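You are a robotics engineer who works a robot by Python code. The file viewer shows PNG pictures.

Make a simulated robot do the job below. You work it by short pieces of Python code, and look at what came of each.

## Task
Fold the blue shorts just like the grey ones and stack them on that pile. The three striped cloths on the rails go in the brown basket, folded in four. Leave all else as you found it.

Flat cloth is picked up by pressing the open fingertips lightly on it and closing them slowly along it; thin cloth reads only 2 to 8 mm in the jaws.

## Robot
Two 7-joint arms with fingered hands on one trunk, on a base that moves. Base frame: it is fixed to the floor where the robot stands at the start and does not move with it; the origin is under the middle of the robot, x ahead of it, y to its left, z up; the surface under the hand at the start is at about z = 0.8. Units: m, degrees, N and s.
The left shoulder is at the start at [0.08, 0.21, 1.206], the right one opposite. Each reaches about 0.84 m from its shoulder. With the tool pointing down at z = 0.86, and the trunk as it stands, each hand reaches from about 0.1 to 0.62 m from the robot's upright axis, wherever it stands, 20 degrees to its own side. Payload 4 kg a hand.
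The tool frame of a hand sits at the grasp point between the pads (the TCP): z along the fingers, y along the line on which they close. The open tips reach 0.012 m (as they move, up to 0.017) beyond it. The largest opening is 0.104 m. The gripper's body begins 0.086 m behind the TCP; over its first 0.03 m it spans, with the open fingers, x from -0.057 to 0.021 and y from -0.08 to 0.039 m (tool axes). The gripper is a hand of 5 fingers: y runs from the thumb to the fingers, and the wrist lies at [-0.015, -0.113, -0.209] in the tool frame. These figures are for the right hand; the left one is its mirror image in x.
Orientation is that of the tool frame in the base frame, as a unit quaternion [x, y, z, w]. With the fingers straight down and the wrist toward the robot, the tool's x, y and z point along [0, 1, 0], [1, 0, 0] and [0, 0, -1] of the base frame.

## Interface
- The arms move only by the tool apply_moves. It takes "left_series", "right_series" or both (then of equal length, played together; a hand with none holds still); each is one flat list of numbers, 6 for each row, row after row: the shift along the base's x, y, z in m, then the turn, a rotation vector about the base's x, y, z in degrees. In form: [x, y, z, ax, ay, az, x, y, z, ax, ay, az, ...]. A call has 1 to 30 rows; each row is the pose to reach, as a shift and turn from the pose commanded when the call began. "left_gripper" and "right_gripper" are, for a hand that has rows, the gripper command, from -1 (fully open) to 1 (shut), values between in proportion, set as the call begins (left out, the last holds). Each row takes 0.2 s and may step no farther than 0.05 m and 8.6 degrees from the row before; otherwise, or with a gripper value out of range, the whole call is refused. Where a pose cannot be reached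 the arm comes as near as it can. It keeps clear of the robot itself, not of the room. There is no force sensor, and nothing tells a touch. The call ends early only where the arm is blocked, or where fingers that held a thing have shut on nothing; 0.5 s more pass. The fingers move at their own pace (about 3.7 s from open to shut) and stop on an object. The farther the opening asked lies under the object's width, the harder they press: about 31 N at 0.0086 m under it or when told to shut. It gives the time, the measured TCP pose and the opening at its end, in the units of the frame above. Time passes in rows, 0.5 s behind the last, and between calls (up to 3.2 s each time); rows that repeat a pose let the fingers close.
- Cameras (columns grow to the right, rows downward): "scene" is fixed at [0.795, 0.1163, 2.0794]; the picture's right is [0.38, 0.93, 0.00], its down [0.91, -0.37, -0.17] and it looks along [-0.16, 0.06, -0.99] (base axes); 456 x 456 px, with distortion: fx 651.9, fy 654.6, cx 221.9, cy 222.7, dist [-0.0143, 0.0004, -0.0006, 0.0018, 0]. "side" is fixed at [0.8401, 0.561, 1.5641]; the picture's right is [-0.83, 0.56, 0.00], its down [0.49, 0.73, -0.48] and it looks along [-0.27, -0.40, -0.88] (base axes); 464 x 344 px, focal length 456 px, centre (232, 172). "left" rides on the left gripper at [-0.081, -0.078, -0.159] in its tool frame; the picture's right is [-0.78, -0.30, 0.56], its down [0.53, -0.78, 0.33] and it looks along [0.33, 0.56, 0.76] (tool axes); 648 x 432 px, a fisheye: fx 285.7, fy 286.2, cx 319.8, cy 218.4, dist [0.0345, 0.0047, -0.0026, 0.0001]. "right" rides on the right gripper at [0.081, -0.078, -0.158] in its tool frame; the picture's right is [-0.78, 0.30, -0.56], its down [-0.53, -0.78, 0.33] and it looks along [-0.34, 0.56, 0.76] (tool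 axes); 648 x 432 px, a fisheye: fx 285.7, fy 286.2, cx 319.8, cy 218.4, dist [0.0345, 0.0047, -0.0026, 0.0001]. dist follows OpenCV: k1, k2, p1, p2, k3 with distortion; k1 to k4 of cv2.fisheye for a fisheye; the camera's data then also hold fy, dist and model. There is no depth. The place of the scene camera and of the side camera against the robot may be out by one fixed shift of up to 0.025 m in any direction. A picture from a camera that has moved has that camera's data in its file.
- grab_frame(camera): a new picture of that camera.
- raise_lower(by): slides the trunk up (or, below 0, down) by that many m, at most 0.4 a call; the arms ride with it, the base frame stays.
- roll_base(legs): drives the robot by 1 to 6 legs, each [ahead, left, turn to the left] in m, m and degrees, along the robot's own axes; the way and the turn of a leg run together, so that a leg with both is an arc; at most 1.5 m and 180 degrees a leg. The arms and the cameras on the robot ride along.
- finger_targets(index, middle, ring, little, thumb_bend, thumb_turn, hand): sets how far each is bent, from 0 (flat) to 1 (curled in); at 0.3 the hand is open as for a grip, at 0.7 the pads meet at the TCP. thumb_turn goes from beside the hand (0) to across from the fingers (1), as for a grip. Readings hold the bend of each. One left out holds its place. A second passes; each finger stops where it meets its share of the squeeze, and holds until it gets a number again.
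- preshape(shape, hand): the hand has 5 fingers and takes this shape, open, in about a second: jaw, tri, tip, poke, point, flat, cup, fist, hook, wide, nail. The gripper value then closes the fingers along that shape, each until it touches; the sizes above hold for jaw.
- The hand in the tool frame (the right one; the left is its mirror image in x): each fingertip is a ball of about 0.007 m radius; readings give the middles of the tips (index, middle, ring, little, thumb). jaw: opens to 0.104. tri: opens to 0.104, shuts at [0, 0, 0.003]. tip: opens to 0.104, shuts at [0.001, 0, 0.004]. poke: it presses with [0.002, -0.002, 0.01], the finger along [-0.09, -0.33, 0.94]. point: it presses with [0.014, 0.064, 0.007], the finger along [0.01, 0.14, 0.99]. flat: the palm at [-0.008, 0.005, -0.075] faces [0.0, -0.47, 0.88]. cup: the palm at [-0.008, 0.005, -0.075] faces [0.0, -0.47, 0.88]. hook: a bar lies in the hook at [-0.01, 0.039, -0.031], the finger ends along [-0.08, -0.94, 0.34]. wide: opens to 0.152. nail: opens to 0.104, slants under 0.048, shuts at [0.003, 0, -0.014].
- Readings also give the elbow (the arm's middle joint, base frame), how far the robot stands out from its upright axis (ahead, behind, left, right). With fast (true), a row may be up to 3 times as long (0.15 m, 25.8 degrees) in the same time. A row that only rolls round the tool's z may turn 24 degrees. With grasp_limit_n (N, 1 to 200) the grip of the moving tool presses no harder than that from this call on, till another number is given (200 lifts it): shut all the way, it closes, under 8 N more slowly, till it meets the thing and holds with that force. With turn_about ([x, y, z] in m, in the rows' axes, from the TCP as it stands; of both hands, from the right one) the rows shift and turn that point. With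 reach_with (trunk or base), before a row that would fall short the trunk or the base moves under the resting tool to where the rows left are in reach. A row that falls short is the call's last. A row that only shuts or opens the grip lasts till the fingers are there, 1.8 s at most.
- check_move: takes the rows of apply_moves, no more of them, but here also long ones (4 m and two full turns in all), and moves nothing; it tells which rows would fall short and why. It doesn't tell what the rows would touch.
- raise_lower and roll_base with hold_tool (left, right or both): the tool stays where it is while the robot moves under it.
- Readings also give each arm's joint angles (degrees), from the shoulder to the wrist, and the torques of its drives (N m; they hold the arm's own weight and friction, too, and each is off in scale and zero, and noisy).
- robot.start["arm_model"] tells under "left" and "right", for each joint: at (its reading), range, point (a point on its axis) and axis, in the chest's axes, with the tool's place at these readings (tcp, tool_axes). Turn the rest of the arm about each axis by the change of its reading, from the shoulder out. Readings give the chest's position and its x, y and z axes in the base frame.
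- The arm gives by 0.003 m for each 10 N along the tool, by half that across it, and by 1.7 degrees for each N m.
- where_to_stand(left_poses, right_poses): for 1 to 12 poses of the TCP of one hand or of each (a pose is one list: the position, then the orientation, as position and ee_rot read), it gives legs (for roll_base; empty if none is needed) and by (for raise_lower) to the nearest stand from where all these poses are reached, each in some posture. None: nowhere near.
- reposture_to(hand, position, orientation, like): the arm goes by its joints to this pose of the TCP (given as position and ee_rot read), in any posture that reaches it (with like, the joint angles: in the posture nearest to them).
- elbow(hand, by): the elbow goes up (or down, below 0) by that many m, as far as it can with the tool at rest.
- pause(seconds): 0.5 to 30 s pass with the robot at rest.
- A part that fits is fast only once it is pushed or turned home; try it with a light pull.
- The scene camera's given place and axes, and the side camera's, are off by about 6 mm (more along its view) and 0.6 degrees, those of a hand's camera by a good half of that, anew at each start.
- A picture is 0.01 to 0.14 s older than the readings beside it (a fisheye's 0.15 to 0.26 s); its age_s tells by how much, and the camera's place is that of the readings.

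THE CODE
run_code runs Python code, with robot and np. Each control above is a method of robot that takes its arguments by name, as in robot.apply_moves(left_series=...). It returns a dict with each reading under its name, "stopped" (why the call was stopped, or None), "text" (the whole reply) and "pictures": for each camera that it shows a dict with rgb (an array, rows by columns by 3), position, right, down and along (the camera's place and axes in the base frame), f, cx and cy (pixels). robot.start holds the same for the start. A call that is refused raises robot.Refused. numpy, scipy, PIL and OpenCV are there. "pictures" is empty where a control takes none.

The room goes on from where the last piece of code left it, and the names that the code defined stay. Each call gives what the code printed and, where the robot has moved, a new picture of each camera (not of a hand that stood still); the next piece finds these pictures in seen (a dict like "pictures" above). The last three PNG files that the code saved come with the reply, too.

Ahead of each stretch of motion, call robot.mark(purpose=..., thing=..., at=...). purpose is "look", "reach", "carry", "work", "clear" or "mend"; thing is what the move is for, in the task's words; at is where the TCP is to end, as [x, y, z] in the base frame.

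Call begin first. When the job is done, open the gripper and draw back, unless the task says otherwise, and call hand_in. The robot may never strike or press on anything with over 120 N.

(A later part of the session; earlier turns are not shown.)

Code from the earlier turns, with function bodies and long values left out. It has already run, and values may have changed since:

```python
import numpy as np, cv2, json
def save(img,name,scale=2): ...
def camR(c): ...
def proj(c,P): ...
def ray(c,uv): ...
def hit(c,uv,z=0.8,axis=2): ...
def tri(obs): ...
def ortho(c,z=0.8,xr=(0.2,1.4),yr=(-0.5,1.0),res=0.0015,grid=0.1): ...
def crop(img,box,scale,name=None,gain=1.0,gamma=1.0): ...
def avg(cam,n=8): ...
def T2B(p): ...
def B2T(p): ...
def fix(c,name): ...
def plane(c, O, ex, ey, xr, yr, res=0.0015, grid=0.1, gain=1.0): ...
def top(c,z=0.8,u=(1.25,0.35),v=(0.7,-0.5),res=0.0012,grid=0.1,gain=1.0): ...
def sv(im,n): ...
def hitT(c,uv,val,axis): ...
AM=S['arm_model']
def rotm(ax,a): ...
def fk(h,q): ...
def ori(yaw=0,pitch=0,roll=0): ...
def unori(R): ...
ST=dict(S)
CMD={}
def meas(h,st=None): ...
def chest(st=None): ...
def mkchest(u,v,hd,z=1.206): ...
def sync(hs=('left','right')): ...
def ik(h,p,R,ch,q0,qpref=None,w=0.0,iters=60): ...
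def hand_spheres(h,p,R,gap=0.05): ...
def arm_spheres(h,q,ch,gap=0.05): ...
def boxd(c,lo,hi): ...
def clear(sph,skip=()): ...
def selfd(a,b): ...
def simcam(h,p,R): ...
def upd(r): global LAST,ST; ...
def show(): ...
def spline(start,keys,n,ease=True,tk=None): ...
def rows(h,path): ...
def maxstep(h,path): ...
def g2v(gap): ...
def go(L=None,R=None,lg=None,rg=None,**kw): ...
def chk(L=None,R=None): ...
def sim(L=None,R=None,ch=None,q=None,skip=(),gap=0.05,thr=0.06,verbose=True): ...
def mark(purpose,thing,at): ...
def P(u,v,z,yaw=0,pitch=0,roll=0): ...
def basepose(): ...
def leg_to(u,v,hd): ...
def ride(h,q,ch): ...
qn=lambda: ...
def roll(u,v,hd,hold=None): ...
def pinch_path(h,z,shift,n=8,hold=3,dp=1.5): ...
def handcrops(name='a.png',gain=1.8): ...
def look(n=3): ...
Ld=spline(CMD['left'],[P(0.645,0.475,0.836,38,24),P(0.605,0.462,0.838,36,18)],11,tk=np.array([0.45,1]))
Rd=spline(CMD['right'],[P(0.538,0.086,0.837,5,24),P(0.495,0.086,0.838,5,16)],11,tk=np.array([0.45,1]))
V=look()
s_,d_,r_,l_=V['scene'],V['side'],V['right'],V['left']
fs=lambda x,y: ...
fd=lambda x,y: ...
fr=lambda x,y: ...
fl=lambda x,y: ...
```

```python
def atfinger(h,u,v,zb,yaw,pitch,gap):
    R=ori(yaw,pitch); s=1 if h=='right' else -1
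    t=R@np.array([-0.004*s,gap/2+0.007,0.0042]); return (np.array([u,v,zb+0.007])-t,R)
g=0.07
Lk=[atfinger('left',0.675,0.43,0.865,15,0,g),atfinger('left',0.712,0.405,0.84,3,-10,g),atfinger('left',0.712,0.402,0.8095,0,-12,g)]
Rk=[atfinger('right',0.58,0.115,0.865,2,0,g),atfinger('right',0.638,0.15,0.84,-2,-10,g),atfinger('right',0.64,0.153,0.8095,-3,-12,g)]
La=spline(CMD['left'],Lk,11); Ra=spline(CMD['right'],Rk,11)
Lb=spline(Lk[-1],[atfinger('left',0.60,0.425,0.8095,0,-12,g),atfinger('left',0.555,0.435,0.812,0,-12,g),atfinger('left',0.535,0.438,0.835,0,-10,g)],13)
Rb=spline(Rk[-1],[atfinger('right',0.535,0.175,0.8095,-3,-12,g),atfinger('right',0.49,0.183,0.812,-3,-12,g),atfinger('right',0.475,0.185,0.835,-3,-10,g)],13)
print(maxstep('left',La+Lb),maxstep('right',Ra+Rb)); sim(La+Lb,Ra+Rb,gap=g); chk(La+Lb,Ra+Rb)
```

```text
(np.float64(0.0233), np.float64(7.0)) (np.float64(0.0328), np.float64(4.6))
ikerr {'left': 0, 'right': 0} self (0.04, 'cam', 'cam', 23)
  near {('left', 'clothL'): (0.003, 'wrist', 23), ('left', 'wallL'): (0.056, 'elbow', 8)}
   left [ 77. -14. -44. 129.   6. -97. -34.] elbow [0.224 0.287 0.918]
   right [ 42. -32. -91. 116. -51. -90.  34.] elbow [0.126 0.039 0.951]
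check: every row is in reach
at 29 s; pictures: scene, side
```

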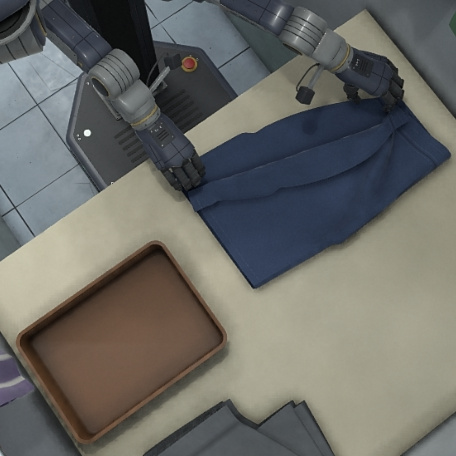

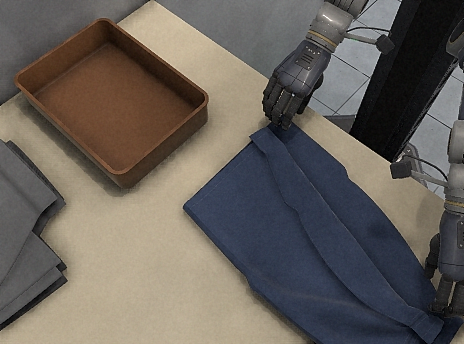

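```python
Lk=[atfinger('left',0.675,0.43,0.865,18,0,g),atfinger('left',0.712,0.41,0.84,8,-10,g),atfinger('left',0.712,0.407,0.8095,6,-12,g)]
Rk=[atfinger('right',0.58,0.115,0.865,6,0,g),atfinger('right',0.635,0.145,0.84,8,-10,g),atfinger('right',0.637,0.148,0.8095,8,-12,g)]
La=spline(CMD['left'],Lk,11); Ra=spline(CMD['right'],Rk,11)
Lb=spline(Lk[-1],[atfinger('left',0.60,0.425,0.8095,6,-12,g),atfinger('left',0.56,0.432,0.812,6,-12,g),atfinger('left',0.54,0.435,0.835,6,-8,g)],13)
Rb=spline(Rk[-1],[atfinger('right',0.535,0.16,0.8095,8,-12,g),atfinger('right',0.49,0.165,0.812,8,-12,g),atfinger('right',0.475,0.166,0.835,8,-8,g)],13)
sim(La+Lb,Ra+Rb,gap=g)
mark('mend','blue shorts',Rb[-1][0])
go(La+Lb,Ra+Rb,lg=g,rg=g); show(); V=look()
crop(V['side']['rgb'],(130,70,464,344),3.5,'a.png',2.0,0.9)
sv(top(V['scene'],z=0.81,u=(0.95,0.4),v=(0.62,-0.05),res=0.0007,grid=0.05,gain=1.7),'b.png')
```

```text
ikerr {'left': 0, 'right': 0} self (0.049, 'fore', 'cam', 23)
  near {('left', 'clothL'): (0.019, 'wrist', 23), ('left', 'wallL'): (0.054, 'elbow', 8)}
   left [ 75. -18. -43. 130.   1. -91. -29.] elbow [0.215 0.266 0.926]
   right [ 25. -20. -76. 123. -37. -91.  29.] elbow [ 0.149 -0.025  0.926]
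left p [0.4995 0.4273 0.8526] ypr [ 6.1 -7.9  0.1] err [-0.0001  0.0005  0.0006] gap 0.0685 elbow [0.212 0.268 0.925] q [72.2, -18.3, -41.5, 130.9, 1.5, -91.0, -28.5]
right p [0.4339 0.1643 0.8522] ypr [ 7.8 -7.8  0.1] err [0.0001 0.0001 0.0002] gap 0.0685 elbow [ 0.147 -0.026  0.927] q [23.4, -21.1, -75.0, 123.5, -37.8, -90.6, 28.8]
chest [0.179 0.158 1.205] hd -0.0 t 34.3 out [0.4, 0.27, 0.34, 0.3]
at 34 s; pictures: scene, right, left, side, a.png, b.png
```

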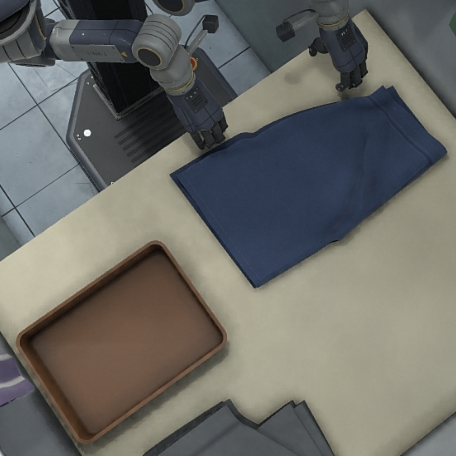

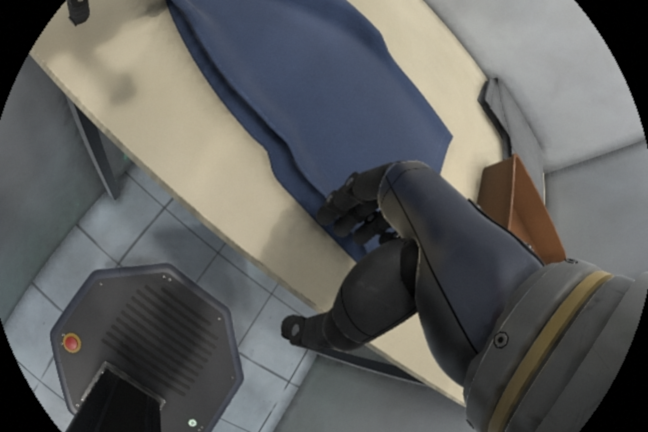

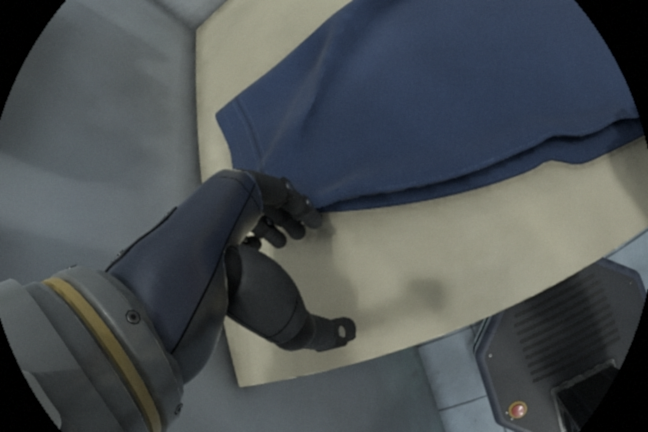

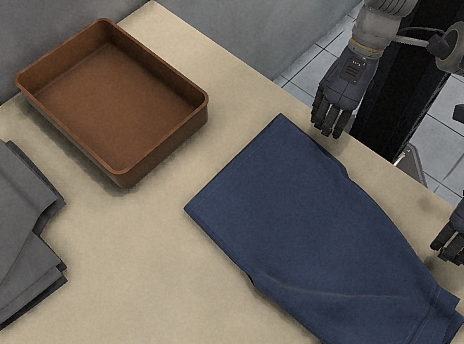

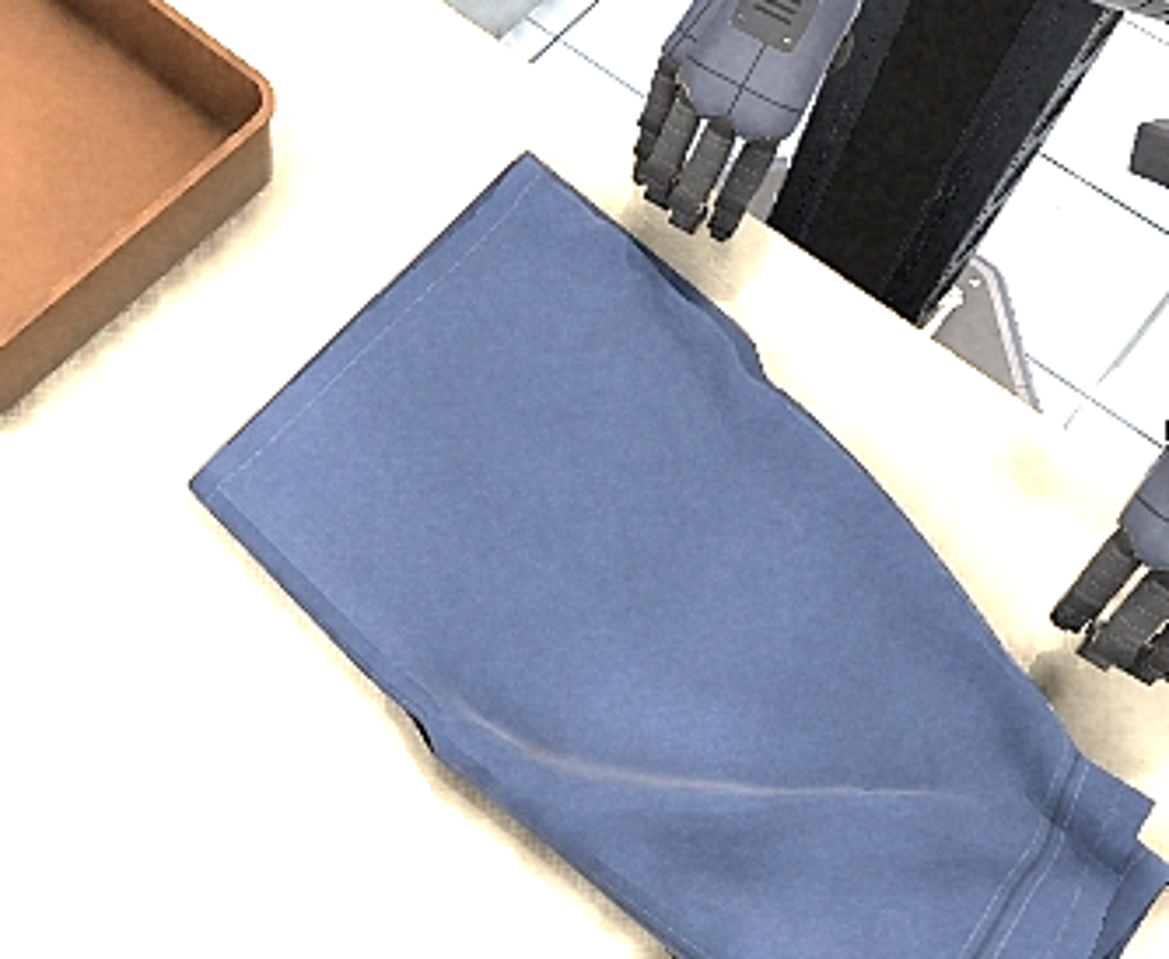

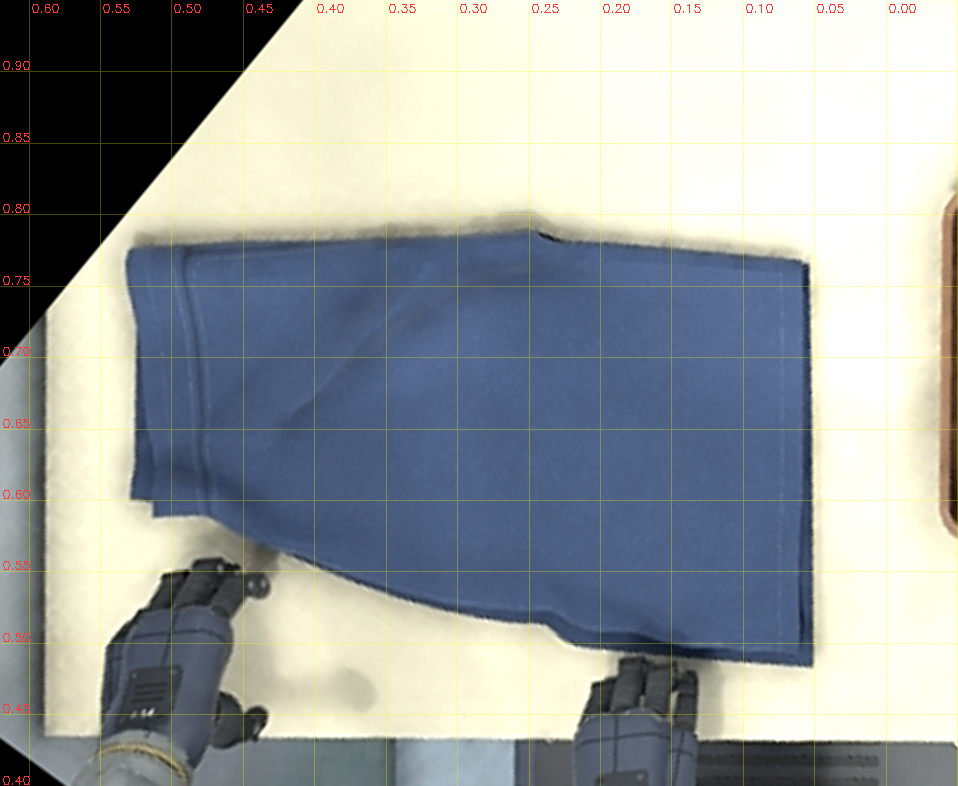

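```python
def body_spheres(ch):
    cp,cR=ch; out=[]
    for z in np.arange(0.75,1.1,0.07):
        for y in(-0.045,0.045): out.append(('col',np.array([cp[0],cp[1],z])+cR@np.array([-0.115,y,0]),0.065))
    for y in(-0.1,0,0.1):
        out.append(('chest',cp+cR@np.array([0.04,y,0.08]),0.11))
    return out
_sim=sim
def sim(L=None,R=None,ch=None,q=None,skip=(),gap=0.05,thr=0.05,verbose=True):
    ch=ch or chest(); q=dict(q or qn()); n=len(L if L is not None else R); B=body_spheres(ch)
    worst={}; sd_=(9,); bd=(9,); er={'left':0,'right':0}; j6={'left':0,'right':0}
    for i in range(n):
        sp={}
        for h,pa in(('left',L),('right',R)):
            if pa is not None:
                q[h],e,ea=ik(h,pa[i][0],pa[i][1],ch,q[h]); er[h]=max(er[h],round(e+ea*0.002,4)); j6[h]=max(j6[h],int(abs(q[h][5])))
            sp[h]=arm_spheres(h,q[h],ch,gap)
            for o,(d,nm) in clear(sp[h],skip).items():
                if d<thr and ((h,o) not in worst or d<worst[(h,o)][0]): worst[(h,o)]=(d,nm,i)
            bd=min(bd,selfd([s for s in sp[h] if s[0] not in('shoulder','upper')],B)+(h,i))
        sd_=min(sd_,selfd(sp['left'],sp['right'])+(i,))
    if verbose:
        print('ikerr',er,'j6',j6,'self',sd_,'body',bd); print('  near',worst)
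        for h in q: print('  ',h,np.round(q[h]),'elbow',(ch[0]+ch[1]@fk(h,q[h])[2][3]).round(3))
    return q
def simroll(q,a,b,z=1.206,n=8,thr=0.05,gap=0.05,z2=None):
    worst={}
    for i in range(1,n+1):
        t=i/n; c=np.array(a)*(1-t)+np.array(b)*t; ch=mkchest(*c,z if z2 is None else z*(1-t)+z2*t)
        for h in q:
            for o,(d,nm) in clear(arm_spheres(h,q[h],ch,gap)).items():
                if d<thr and ((h,o) not in worst or d<worst[(h,o)][0]): worst[(h,o)]=(d,nm,i)
    print('roll near',worst,{h:(ride(h,q[h],ch)[0].round(3),unori(ride(h,q[h],ch)[1]).round()) for h in q})
    return ch,{h:ride(h,q[h],ch) for h in q}
def rel2now(pose,ch_then,ch_now=None):
    ch_now=ch_now or chest(); M=ch_now[1]@ch_then[1].T
    return ch_now[0]+M@(pose[0]-ch_then[0]), M@pose[1]
B3=(0.22,0.10,30); ch3=mkchest(*B3)
L1=spline(CMD['left'],[rel2now(P(0.40,0.42,0.87,40,0),ch3)],14); R1=spline(CMD['right'],[P(0.55,0.2,0.885,25,-3),rel2now(P(0.665,0.48,0.88,90,-3),ch3)],14)
q=sim(L1,R1); _,st=simroll(q,(0.18,0.158,0),B3)
Ra=spline(st['right'],[P(0.665,0.51,0.812,90,-3),P(0.665,0.49,0.812,90,-9),P(0.665,0.48,0.97,90,-5),P(0.665,0.325,1.04,90,0)],24)
q=sim(None,Ra,ch=ch3,q=q)
Rb=spline(Ra[-1],[P(0.665,0.09,0.835,90,10),P(0.665,0.04,0.825,90,-8)],16)
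q=sim(None,Rb,ch=ch3,q=q)
```

```text
ikerr {'left': 0, 'right': 0.0913} j6 {'left': 90, 'right': 93} self (-0.037, 'fore', 'elbow', 13) body (-0.051, 'elbow', 'col', 'left', 13)
  near {('left', 'clothL'): (0.022, 'wrist', 0)}
   left [ 59. -43. -46. 138. -18. -68. -20.] elbow [0.134 0.19  0.996]
   right [105. -62. -97.  79. -31. -66. -66.] elbow [0.305 0.208 1.064]
roll near {} {'left': (array([0.4 , 0.42, 0.87]), array([40., -0., -0.])), 'right': (array([0.601, 0.45 , 0.876]), array([86.,  2., -8.]))}
ikerr {'left': 0, 'right': 0.107} j6 {'left': 0, 'right': 96} self (-0.038, 'fore', 'elbow', 2) body (-0.052, 'elbow', 'col', 'left', 0)
  near {}
   left [ 59. -43. -46. 138. -18. -68. -20.] elbow [0.165 0.105 0.997]
   right [ 105.  -62. -110.  111.  -30.  -96.  -72.] elbow [0.306 0.205 1.061]
ikerr {'left': 0, 'right': 0.0918} j6 {'left': 0, 'right': 96} self (-0.038, 'fore', 'elbow', 4) body (-0.052, 'elbow', 'col', 'left', 0)
  near {('right', 'basket'): (0.034, 'thumb', 15)}
   left [ 59. -43. -46. 138. -18. -68. -20.] elbow [0.165 0.105 0.997]
   right [ 93.  24. -78. 106.  51. -97. -61.] elbow [ 0.428 -0.157  0.93 ]
at 34 s; pictures: none, as the robot has not moved
```

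```python
ZP={h:fk(h,[0]*7) for h in('left','right')}
def zyz(M,s):
    # M = Rz(s*a) Ry(-b) Rz(s*c)
    b=np.arccos(np.clip(M[2,2],-1,1)); a=np.arctan2(M[1,2],M[0,2]); c=np.arctan2(M[2,1],-M[2,0]); w=lambda x:(x+np.pi)%(2*np.pi)-np.pi
    return [np.degrees([s*a,-b,s*c]),np.degrees([s*w(a+np.pi),b,s*w(c+np.pi)])]
def postures(h,pose,ch,step=10,margin=3):
    cp,cR=ch; pt=cR.T@(pose[0]-cp); Rt=cR.T@pose[1]; p0,Rz0,pts,_=ZP[h]; s=1 if h=='left' else -1
    Sh=pts[1]; M=Rt@Rz0.T; W=pt+M@(pts[5]-p0); d=np.linalg.norm(W-Sh); up=pts[3]-Sh; fo=pts[5]-pts[3]
    q4s=np.radians(np.arange(8,147,0.25)); ds=np.array([np.linalg.norm(up+rotm([0,-1,0],a)@fo) for a in q4s])
    if d>ds.max() or d<ds.min(): return []
    q4=q4s[np.argmin(abs(ds-d))]; R4=rotm([0,-1,0],q4); w0=up+R4@fo; n=(W-Sh)/d
    def frame(w,e):
        a=w/np.linalg.norm(w); b=e-a*(a@e); b/=np.linalg.norm(b); return np.array([a,b,np.cross(a,b)]).T
    Rs0=frame(n,np.array([0,0,-1.])+[-1e-3,0,0])@frame(w0,up).T; lim=np.array(AM[h]['range']); out=[]
    for psi in range(-180,180,step):
        Rs=rotm(n,np.radians(psi*s))@Rs0   # psi>0: elbow outboard
        for A in zyz(Rs,s):
            for Bq in zyz((Rs@R4).T@M,s):
                q=np.r_[A,np.degrees(q4),Bq]
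                if np.all(q>lim[:,0]+margin)&np.all(q<lim[:,1]-margin): out.append((psi,q))
    return out
def swivel(h,q):
    _,_,pts,_=fk(h,q); n=pts[5]-pts[1]; n/=np.linalg.norm(n); e=pts[3]-pts[1]; e-=n*(n@e); dn=np.array([0,0,-1.]); dn-=n*(n@dn)
    return float(np.degrees(np.arctan2(np.cross(dn,e)@n,dn@e)))*(1 if h=='left' else -1)
def listp(h,pose,ch,rng=(-30,100),flip=False,gap=0.05):
    for psi,q in postures(h,pose,ch):
        if not rng[0]<=psi<=rng[1] or (q[5]>0 and not flip): continue
        sp=arm_spheres(h,q,ch,gap); c=clear([s for s in sp if s[0] in('elbow','upper','fore')]); o=min(c,key=lambda k:c[k][0])
        print(psi,np.round(q),'elbow',(ch[0]+ch[1]@fk(h,q)[2][3]).round(2),o,c[o],'body',selfd([s for s in sp if s[0] not in('shoulder','upper')],body_spheres(ch))[0])
def pick(h,pose,ch,psi,near=None):
    c=[q for p,q in postures(h,pose,ch,5) if p==psi and q[5]<0]
    near=np.array(near if near is not None else ST[h+'_joint angles'])
    q=min(c,key=lambda q:np.abs(q-near).sum()); return ik(h,pose[0],pose[1],ch,q)[0]
print({h:swivel(h,q) for h,q in qn().items()})
print('R pinch'); listp('right',P(0.665,0.51,0.812,90,-3),ch3)
print('R apex'); listp('right',P(0.665,0.325,1.04,90,0),ch3)
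print('R end'); listp('right',P(0.665,0.04,0.825,90,-8),ch3)
print('L park'); listp('left',P(0.40,0.41,0.85,65,0),ch3)
```

```text
{'left': -15.195808245653565, 'right': -23.975283569452984}
R pinch
-30 [-37.  58.  34.  32.  -4. -61. -48.] elbow [0.48 0.19 1.03] clothL (0.137, 'fore') body 0.168
-20 [-34.  56.  23.  32.   4. -61. -45.] elbow [0.49 0.17 1.02] clothL (0.141, 'fore') body 0.175
-10 [-31.  55.  12.  32.  12. -60. -42.] elbow [0.5  0.16 1.02] clothL (0.145, 'fore') body 0.182
0 [-27.  55.  -0.  32.  20. -60. -38.] elbow [0.52 0.15 1.02] clothL (0.148, 'fore') body 0.188
10 [-24.  55. -12.  32.  28. -59. -35.] elbow [0.53 0.14 1.02] clothL (0.151, 'fore') body 0.194
20 [-21.  56. -23.  32.  36. -57. -33.] elbow [0.55 0.14 1.02] clothL (0.153, 'fore') body 0.198
30 [-18.  58. -34.  32.  45. -55. -30.] elbow [0.57 0.13 1.03] clothL (0.154, 'fore') body 0.202
40 [-15.  59. -45.  32.  53. -53. -28.] elbow [0.58 0.12 1.04] clothL (0.155, 'fore') body 0.204
50 [-13.  62. -56.  32.  61. -51. -26.] elbow [0.59 0.12 1.05] clothL (0.155, 'fore') body 0.205
60 [-12.  64. -66.  32.  70. -48. -24.] elbow [0.6  0.12 1.07] clothL (0.154, 'fore') body 0.205
70 [-11.  67. -76.  32.  79. -46. -23.] elbow [0.61 0.12 1.08] clothL (0.152, 'fore') body 0.204
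80 [-10.  70. -86.  32.  88. -43. -23.] elbow [0.62 0.12 1.1 ] clothL (0.15, 'fore') body 0.201
90 [-10.  72. -95.  32.  98. -40. -23.] elbow [0.62 0.13 1.12] clothL (0.147, 'fore') body 0.198
100 [ -11.   75. -105.   32.  108.  -37.  -24.] elbow [0.63 0.13 1.13] clothL (0.144, 'fore') body 0.193
R apex
10 [  -2.   51.  -13.   92.   38. -109.  -23.] elbow [0.58 0.07 1.  ] basket (0.106, 'elbow') body 0.214
20 [   6.   53.  -25.   92.   47. -104.  -18.] elbow [0.61 0.04 1.01] basket (0.097, 'elbow') body 0.221
30 [ 14.  57. -36.  92.  55. -99. -13.] elbow [0.63 0.01 1.03] basket (0.101, 'elbow') body 0.223
40 [ 20.  62. -46.  92.  62. -92.  -9.] elbow [ 0.65 -0.01  1.05] basket (0.118, 'elbow') body 0.223
50 [ 25.  67. -55.  92.  69. -86.  -6.] elbow [ 0.67 -0.04  1.08] basket (0.144, 'elbow') body 0.223
60 [ 29.  74. -64.  92.  76. -79.  -4.] elbow [ 0.68 -0.06  1.11] basket (0.177, 'elbow') body 0.223
70 [ 32.  80. -71.  92.  82. -72.  -3.] elbow [ 0.69 -0.07  1.15] clothR (0.162, 'elbow') body 0.223
80 [ 34.  87. -78.  92.  89. -65.  -2.] elbow [ 0.69 -0.08  1.19] clothR (0.152, 'elbow') body 0.223
90 [ 35.  95. -85.  92.  96. -58.  -2.] elbow [ 0.69 -0.09  1.23] clothR (0.146, 'elbow') body 0.221
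100 [ 35. 102. -92.  92. 104. -51.  -4.] elbow [ 0.68 -0.09  1.27] clothR (0.146, 'elbow') body 0.214
R end
0 [  31.    8.   -1.  106.   31. -111.  -78.] elbow [ 0.41 -0.04  0.91] table (0.042, 'elbow') body 0.146
10 [  74.   12.  -50.  106.   39. -106.  -71.] elbow [ 0.42 -0.09  0.91] table (0.045, 'elbow') body 0.159
20 [ -91.  -19.  110.  106.   47. -101.  -65.] elbow [ 0.42 -0.13  0.92] table (0.055, 'elbow') body 0.181
20 [  89.   19.  -70.  106.   47. -101.  -65.] elbow [ 0.42 -0.13  0.92] table (0.055, 'elbow') body 0.181
30 [-86. -26.  99. 106.  54. -95. -60.] elbow [ 0.43 -0.17  0.94] basket (0.066, 'fore') body 0.208
30 [ 94.  26. -81. 106.  54. -95. -60.] elbow [ 0.43 -0.17  0.94] basket (0.066, 'fore') body 0.208
40 [-84. -34.  92. 106.  60. -88. -55.] elbow [ 0.44 -0.21  0.96] basket (0.074, 'fore') body 0.237
40 [ 96.  34. -88. 106.  60. -88. -55.] elbow [ 0.44 -0.21  0.96] basket (0.075, 'fore') body 0.237
50 [-84. -42.  86. 106.  65. -81. -51.] elbow [ 0.46 -0.24  0.99] clothR (0.066, 'elbow') body 0.251
50 [ 96.  42. -94. 106.  65. -81. -51.] elbow [ 0.46 -0.24  0.99] clothR (0.066, 'elbow') body 0.251
60 [-86. -50.  81. 106.  71. -74. -48.] elbow [ 0.48 -0.26  1.02] clothR (0.026, 'elbow') body 0.252
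60 [ 94.  50. -99. 106.  71. -74. -48.] elbow [ 0.48 -0.26  1.02] clothR (0.026, 'elbow') body 0.252
70 [-88. -58.  76. 106.  76. -66. -46.] elbow [ 0.5  -0.28  1.05] clothR (-0.013, 'elbow') body 0.253
70 [  92.   58. -104.  106.   76.  -66.  -46.] elbow [ 0.5  -0.28  1.05] clothR (-0.013, 'elbow') body 0.253
80 [  90.   66. -109.  106.   81.  -58.  -44.] elbow [ 0.52 -0.29  1.09] clothR (-0.052, 'elbow') body 0.252
90 [  87.   73. -114.  106.   87.  -50.  -43.] elbow [ 0.54 -0.3   1.13] clothR (-0.061, 'elbow') body 0.251
100 [  83.   81. -119.  106.   92.  -42.  -43.] elbow [ 0.56 -0.29  1.17] clothR (-0.057, 'elbow') body 0.248
L park
-30 [ 30. -31. -45. 130. -45. -77.  38.] elbow [0.09 0.18 0.96] clothL (0.198, 'fore') body -0.028
-20 [ 16. -25. -37. 130. -42. -83.  45.] elbow [0.08 0.23 0.94] clothL (0.185, 'fore') body 0.019
-10 [ -5. -20. -22. 130. -38. -89.  52.] elbow [0.07 0.28 0.93] clothL (0.171, 'fore') body 0.068
0 [-32. -19.  -0. 130. -34. -95.  59.] elbow [0.07 0.32 0.93] clothL (0.156, 'fore') body 0.113
10 [-59. -20.  21. 130. -29. -99.  67.] elbow [0.07 0.37 0.93] clothL (0.141, 'fore') body 0.113
20 [ -80.  -25.   36.  130.  -23. -103.   75.] elbow [0.08 0.42 0.94] wallL (0.112, 'elbow') body 0.113
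30 [ -94.  -31.   45.  130.  -16. -106.   84.] elbow [0.1  0.46 0.96] wallL (0.068, 'elbow') body 0.113
30 [  86.   31. -135.  130.  -16. -106.   84.] elbow [0.1  0.46 0.96] wallL (0.069, 'elbow') body 0.113
40 [  75.   38. -130.  130.   -9. -108.   94.] elbow [0.12 0.5  0.98] wallL (0.029, 'elbow') body 0.113
50 [  66.   45. -128.  130.   -2. -109.  103.] elbow [0.14 0.54 1.  ] wallL (-0.004, 'elbow') body 0.113
60 [  59.   52. -127.  130.    5. -109.  113.] elbow [0.17 0.56 1.03] wallL (-0.031, 'elbow') body 0.113
70 [  52.   59. -127.  130.   12. -107.  122.] elbow [0.2  0.58 1.06] wallL (-0.051, 'elbow') body 0.113
80 [  46.   66. -129.  130.   19. -105.  131.] elbow [0.24 0.59 1.1 ] wallL (-0.062, 'elbow') body 0.113
90 [  39.   73. -131.  130.   25. -101.  140.] elbow [0.27 0.6  1.13] wallL (-0.065, 'elbow') body 0.113
100 [  33.   80. -134.  130.   31.  -97.  148.] elbow [0.3  0.59 1.17] wallL (-0.06, 'elbow') body 0.113
at 34 s; pictures: none, as the robot has not moved
```

```python
B3=(0.27,0.09,22); q=qn(); ch3,st=simroll(q,(0.18,0.158,0),B3)
for via in [P(0.64,0.17,0.88,55,0),P(0.68,0.17,0.88,65,0),P(0.66,0.22,0.88,70,0),P(0.70,0.13,0.9,60,0)]:
    print('via',via[0])
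    Ra=spline(st['right'],[via,P(0.67,0.47,0.87,90,-3),P(0.665,0.51,0.812,90,-3)],22)
    q2=sim(None,Ra,ch=ch3,q=q); print('  swivel',swivel('right',q2['right']))
```

```text
roll near {('left', 'clothL'): (0.014, 'wrist', 3)} {'left': (array([0.465, 0.459, 0.855]), array([28., -8.,  0.])), 'right': (array([0.502, 0.19 , 0.854]), array([30., -8.,  0.]))}
via [0.64 0.17 0.88]
ikerr {'left': 0, 'right': 0} j6 {'left': 0, 'right': 89} self (0.058, 'knuck', 'cam', 21) body (0.034, 'elbow', 'col', 'left', 0)
  near {('left', 'clothL'): (0.019, 'wrist', 0), ('right', 'table'): (0.041, 'elbow', 8), ('right', 'basket'): (0.008, 'elbow', 10), ('right', 'wallL'): (0.026, 'fing', 21)}
   left [ 72. -18. -42. 131.   2. -91. -28.] elbow [0.259 0.204 0.926]
   right [-30.  63. -47.  24.  56. -49. -26.] elbow [0.592 0.122 1.059]
  swivel 43.38805425271848
via [0.68 0.17 0.88]
ikerr {'left': 0, 'right': 0} j6 {'left': 0, 'right': 90} self (0.058, 'knuck', 'cam', 21) body (0.034, 'elbow', 'col', 'left', 0)
  near {('left', 'clothL'): (0.019, 'wrist', 0), ('right', 'table'): (0.042, 'elbow', 6), ('right', 'basket'): (0.008, 'elbow', 11), ('right', 'wallL'): (0.026, 'fing', 21)}
   left [ 72. -18. -42. 131.   2. -91. -28.] elbow [0.259 0.204 0.926]
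   right [-30.  63. -47.  24.  56. -49. -26.] elbow [0.593 0.122 1.059]
  swivel 43.85881426672079
via [0.66 0.22 0.88]
ikerr {'left': 0, 'right': 0} j6 {'left': 0, 'right': 91} self (0.058, 'knuck', 'cam', 21) body (0.034, 'elbow', 'col', 'left', 0)
  near {('left', 'clothL'): (0.019, 'wrist', 0), ('right', 'table'): (0.041, 'elbow', 5), ('right', 'basket'): (0.007, 'elbow', 10), ('right', 'wallL'): (0.026, 'fing', 21)}
   left [ 72. -18. -42. 131.   2. -91. -28.] elbow [0.259 0.204 0.926]
   right [-30.  64. -51.  24.  59. -49. -25.] elbow [0.596 0.121 1.063]
  swivel 47.419522681758146
via [0.7  0.13 0.9 ]
ikerr {'left': 0, 'right': 0} j6 {'left': 0, 'right': 94} self (0.058, 'knuck', 'cam', 21) body (0.034, 'elbow', 'col', 'left', 0)
  near {('left', 'clothL'): (0.019, 'wrist', 0), ('right', 'table'): (0.042, 'elbow', 6), ('right', 'basket'): (0.006, 'elbow', 11), ('right', 'wallL'): (0.026, 'fing', 21)}
   left [ 72. -18. -42. 131.   2. -91. -28.] elbow [0.259 0.204 0.926]
   right [-31.  63. -45.  24.  54. -50. -26.] elbow [0.59  0.122 1.057]
  swivel 41.2350454963249
at 34 s; pictures: none, as the robot has not moved
```

```python
mark('reach','blue shorts',[0.495,0.2,0.854])
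roll(0.262,0.098,22); show(); print(basepose())
Ra=spline(CMD['right'],[P(0.66,0.2,0.90,62,0),P(0.668,0.45,0.885,88,-3),P(0.668,0.49,0.865,90,-3)],20)
print(maxstep('right',Ra)); q2=sim(None,Ra); chk(None,Ra)
```

```text
left p [0.4648 0.4635 0.8522] ypr [27.3 -8.   0.1] err [0. 0. 0.] gap 0.0685 elbow [0.254 0.212 0.925] q [72.1, -18.3, -41.6, 130.9, 1.3, -91.0, -28.4]
right p [0.4987 0.195  0.852 ] ypr [29.1 -7.9  0.1] err [0. 0. 0.] gap 0.0685 elbow [ 0.299 -0.085  0.927] q [23.5, -21.0, -75.1, 123.5, -37.7, -90.7, 28.7]
chest [0.264 0.097 1.205] hd 21.2 t 36.2 out [0.4, 0.27, 0.34, 0.3]
(np.float64(0.2626404392299216), np.float64(0.09499352441674044), 21.400000000000002)
(np.float64(0.0453), np.float64(6.1))
ikerr {'left': 0, 'right': 0.0001} j6 {'left': 0, 'right': 95} self (0.062, 'fore', 'cam', 0) body (0.034, 'elbow', 'col', 'left', 0)
  near {('left', 'clothL'): (0.015, 'wrist', 0), ('right', 'table'): (0.044, 'elbow', 4), ('right', 'basket'): (0.012, 'elbow', 9), ('right', 'wallL'): (0.046, 'fing', 19)}
   left [ 72. -18. -42. 131.   1. -91. -28.] elbow [0.254 0.211 0.925]
   right [-21.  64. -54.  41.  57. -58. -18.] elbow [0.618 0.095 1.063]
check: every row is in reach
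at 36 s; pictures: scene, right, left, side
```

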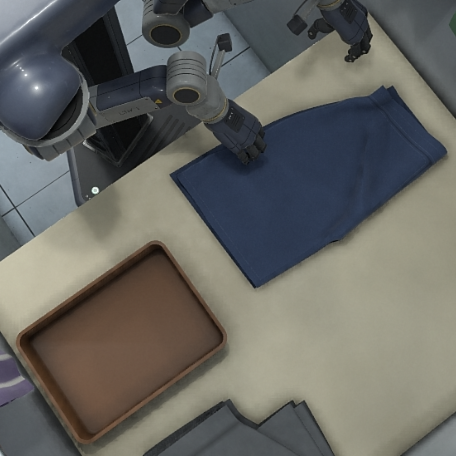

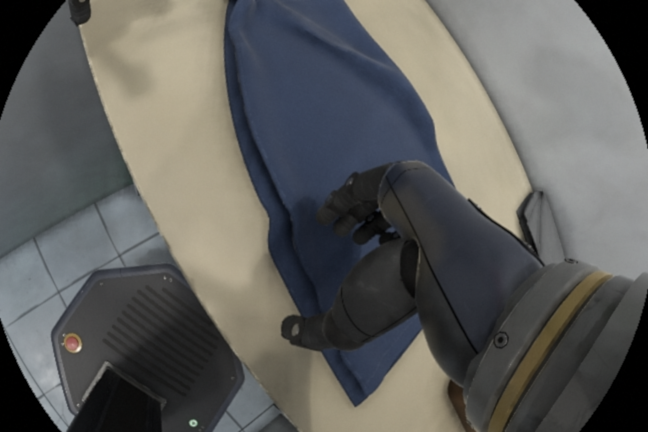

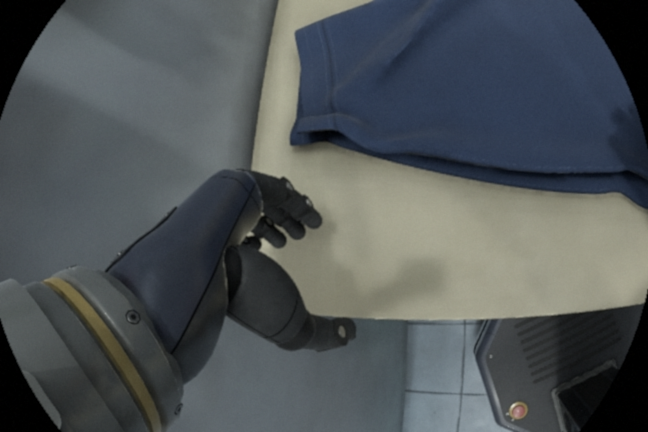

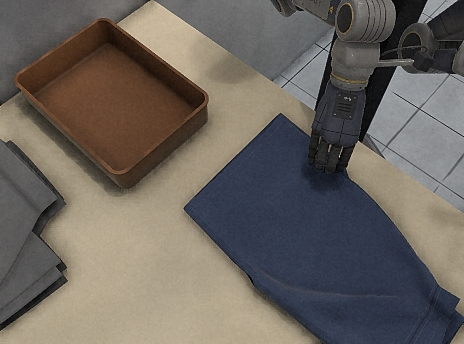

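```python
mark('reach','blue shorts',Ra[-1][0])
go(None,Ra,rg=0.043); show(); V=look()
a=top(V['right'],z=0.805,u=(0.82,0.55),v=(0.6,0.35),res=0.0004,grid=0.05,gain=1.9)
b=top(V['left'],z=0.805,u=(0.82,0.55),v=(0.6,0.35),res=0.0004,grid=0.05,gain=1.9)
sv(np.hstack([a,b]),'a.png')
crop(V['left']['rgb'],(250,0,480,200),5,'b.png',2.0,0.9)
```

```text
left p [0.4646 0.464  0.8521] ypr [27.3 -8.   0.1] err [-0.0002  0.0005 -0.0001] gap 0.0685 elbow [0.254 0.209 0.927] q [72.1, -18.7, -41.2, 131.0, 1.4, -90.8, -28.8]
right p [0.6681 0.4905 0.8645] ypr [89.9 -2.9 -0.1] err [ 0.0001  0.0005 -0.0005] gap 0.0435 elbow [0.616 0.094 1.057] q [-21.1, 62.6, -52.5, 42.7, 54.4, -58.7, -17.6]
chest [0.265 0.098 1.206] hd 21.2 t 40.7 out [0.59, 0.27, 0.34, 0.29]
at 41 s; pictures: scene, right, side, a.png, b.png
```

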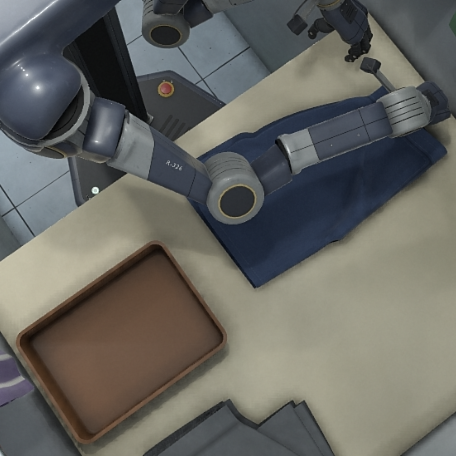

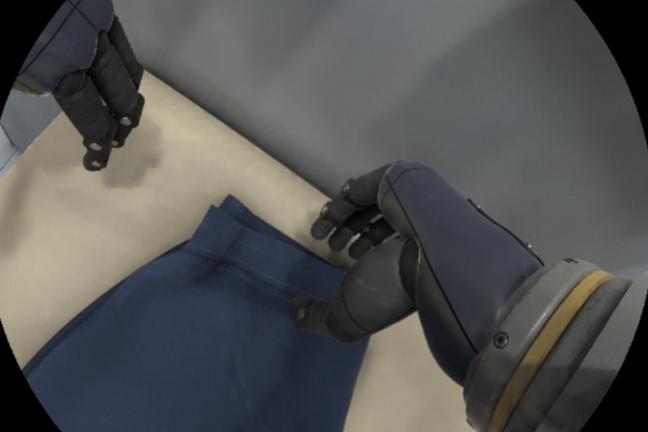

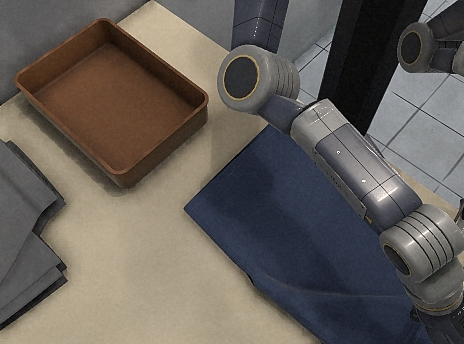

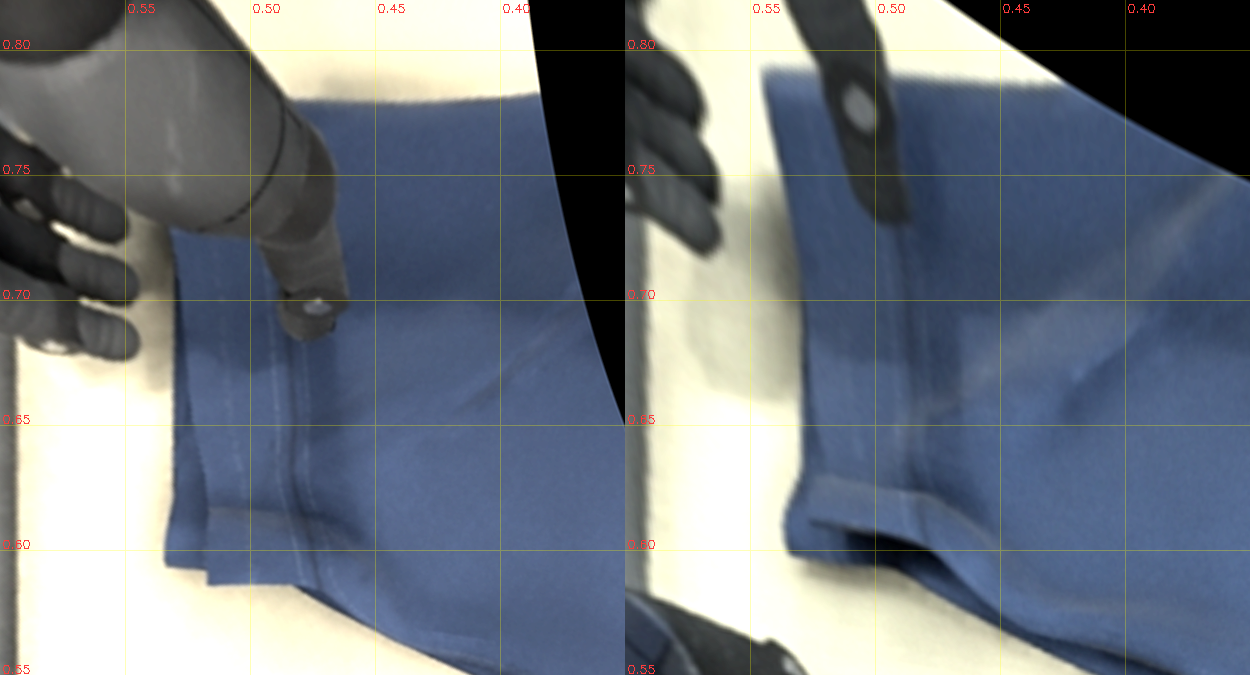

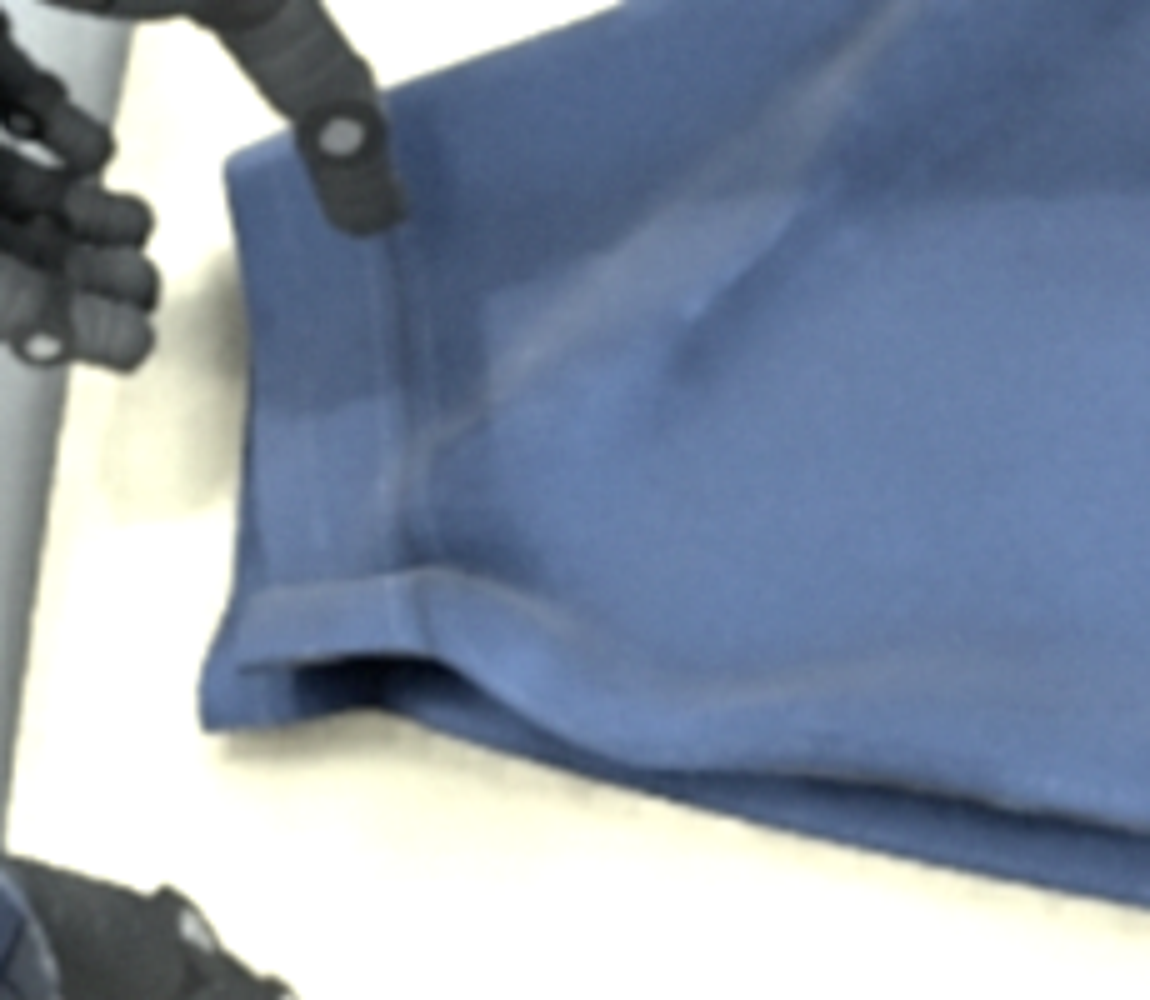

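```python
Ra=spline(CMD['right'],[P(0.668,0.508,0.835,90,-3),P(0.668,0.5095,0.812,90,-3)],6)
mark('reach','blue shorts',Ra[-1][0])
go(None,Ra); show()
Rb=[P(0.668,0.5095-0.019*min(1,i/7),0.8105,90,-3-6*min(1,i/7)**2) for i in range(1,11)]
go(None,Rb,rg=0); show(); print(ST['right_fingertips'])
V=look(); 
a=np.array(crop(V['left']['rgb'],(240,0,440,200),3.5,None,2.0,0.9)); b=np.array(crop(V['right']['rgb'],(180,170,380,370),3.5,None,2.0,0.9)); sv(np.hstack([a,b]),'a.png')
```

```text
left p [0.4644 0.464  0.8523] ypr [27.3 -8.   0.1] err [-0.0004  0.0005  0.0001] gap 0.0685 elbow [0.254 0.209 0.927] q [72.1, -18.7, -41.3, 131.0, 1.4, -90.8, -28.8]
right p [0.6676 0.5105 0.8138] ypr [89.9 -2.8 -0.2] err [-0.0004  0.001   0.0018] gap 0.044 elbow [0.593 0.12  1.059] q [-28.8, 63.1, -49.6, 26.7, 57.4, -49.8, -25.8]
chest [0.264 0.098 1.206] hd 21.2 t 42.2 out [0.6, 0.27, 0.34, 0.3]
left p [0.4644 0.4641 0.852 ] ypr [27.3 -8.   0.1] err [-0.0004  0.0006 -0.0002] gap 0.0685 elbow [0.255 0.21  0.927] q [72.1, -18.7, -41.3, 130.9, 1.4, -90.8, -28.7]
right p [0.6673 0.4933 0.8138] ypr [90.1 -8.8 -0.1] err [-0.0007  0.0028  0.0033] gap 0.0 elbow [0.593 0.125 1.067] q [-29.5, 64.8, -50.7, 25.4, 56.1, -55.7, -24.0]
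chest [0.264 0.098 1.206] hd 21.2 t 44.6 out [0.59, 0.27, 0.34, 0.3]
[[0.007, 0.0034, 0.0042], [-0.0102, 0.0037, 0.0036], [-0.0283, 0.0009, 0.0006], [-0.0426, 0.0022, -0.0118], [-0.0006, -0.0163, 0.0039]]
at 45 s; pictures: scene, right, side, a.png
```

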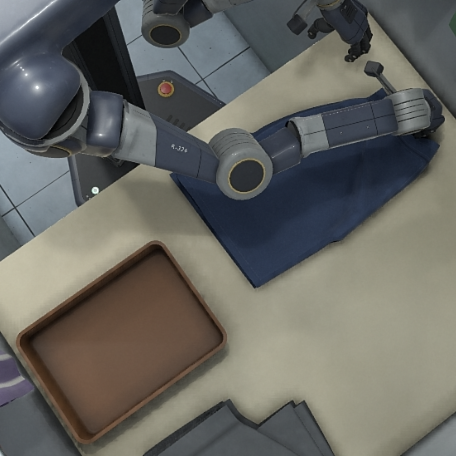

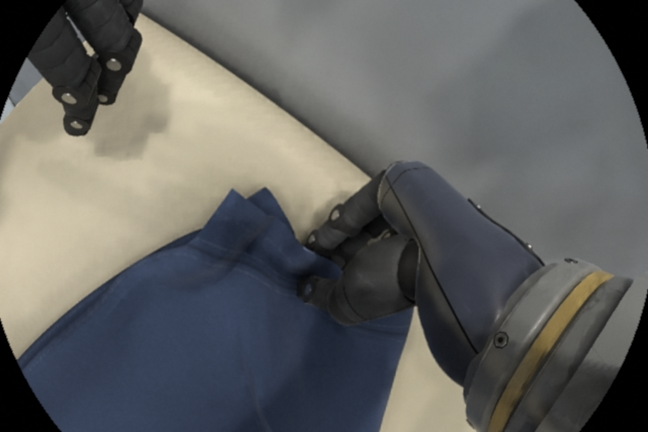

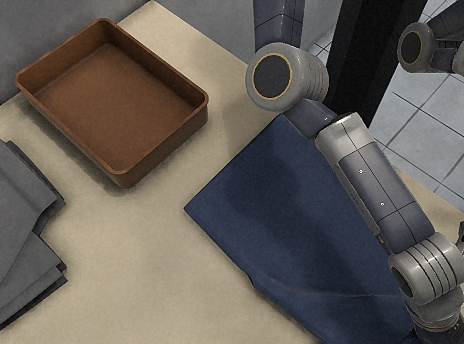

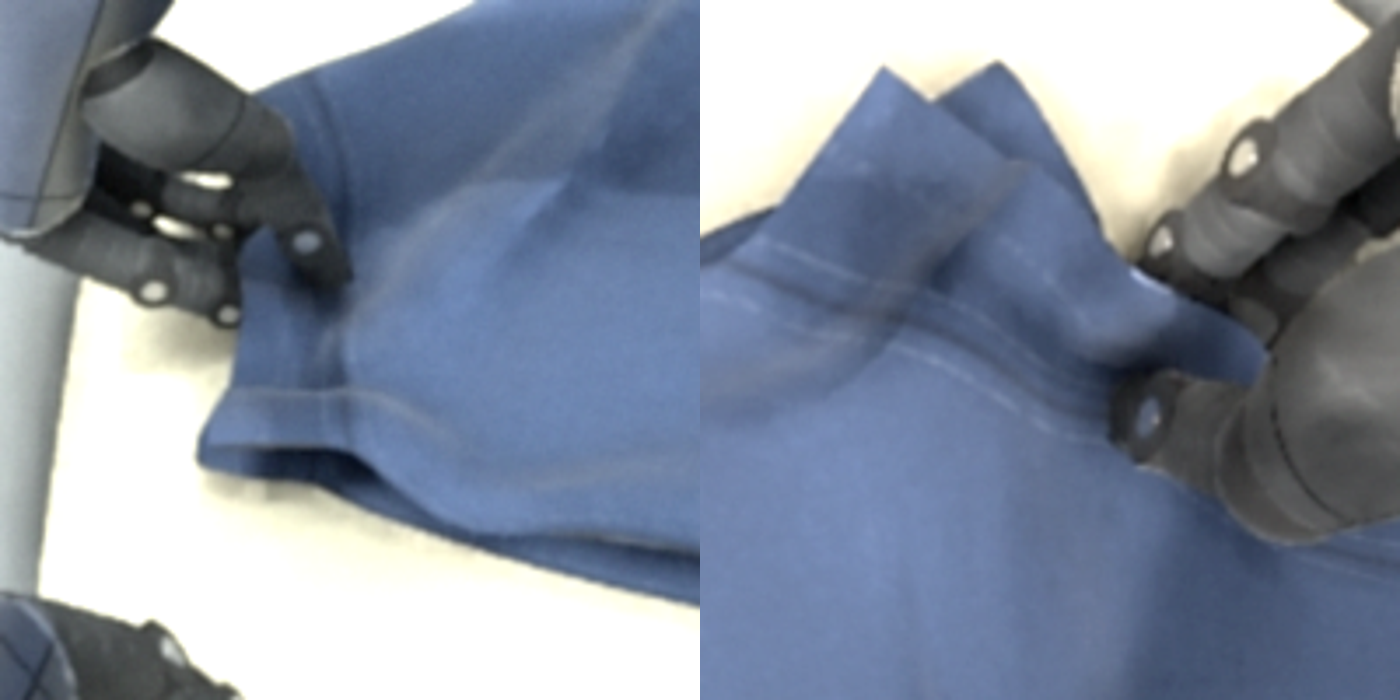

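```python
Ra=spline(CMD['right'],[P(0.668,0.488,0.86,90,-7),P(0.668,0.482,0.965,90,-3)],9)
sim(None,Ra,gap=0)
mark('work','blue shorts',Ra[-1][0])
go(None,Ra); show(); print(ST['right_fingertips'])
V=look()
a=np.array(crop(V['left']['rgb'],(100,0,648,260),2.2,None,2.0,0.9)); sv(a,'a.png')
sv(top(V['side'],z=0.805,u=(0.95,0.4),v=(0.62,-0.05),res=0.0007,grid=0.05,gain=1.7),'b.png')
```

```text
ikerr {'left': 0, 'right': 0} j6 {'left': 0, 'right': 71} self (0.072, 'knuck', 'cam', 0) body (0.032, 'elbow', 'col', 'left', 0)
  near {('left', 'clothL'): (0.015, 'wrist', 0), ('right', 'clothL'): (0.014, 'palm', 8)}
   left [ 72. -19. -41. 131.   1. -91. -29.] elbow [0.254 0.21  0.927]
   right [-19.  70. -50.  50.  55. -71. -13.] elbow [0.635 0.096 1.092]
left p [0.4647 0.464  0.8522] ypr [27.3 -8.   0.1] err [-0.0001  0.0004  0.    ] gap 0.0685 elbow [0.255 0.21  0.925] q [72.1, -18.5, -41.4, 131.2, 1.4, -91.1, -28.6]
right p [0.668  0.4823 0.9649] ypr [90.1 -2.9  0.2] err [ 0.      0.0003 -0.0001] gap 0.0 elbow [0.64  0.093 1.094] q [-17.9, 70.7, -52.0, 51.4, 57.0, -70.8, -11.8]
chest [0.265 0.098 1.205] hd 21.2 t 47.1 out [0.59, 0.27, 0.34, 0.29]
[[0.0075, 0.0045, 0.0049], [-0.0112, 0.0051, 0.0035], [-0.0283, 0.0009, 0.0006], [-0.0426, 0.0022, -0.0118], [-0.0005, -0.0103, 0.0038]]
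at 47 s; pictures: scene, right, side, a.png, b.png
```

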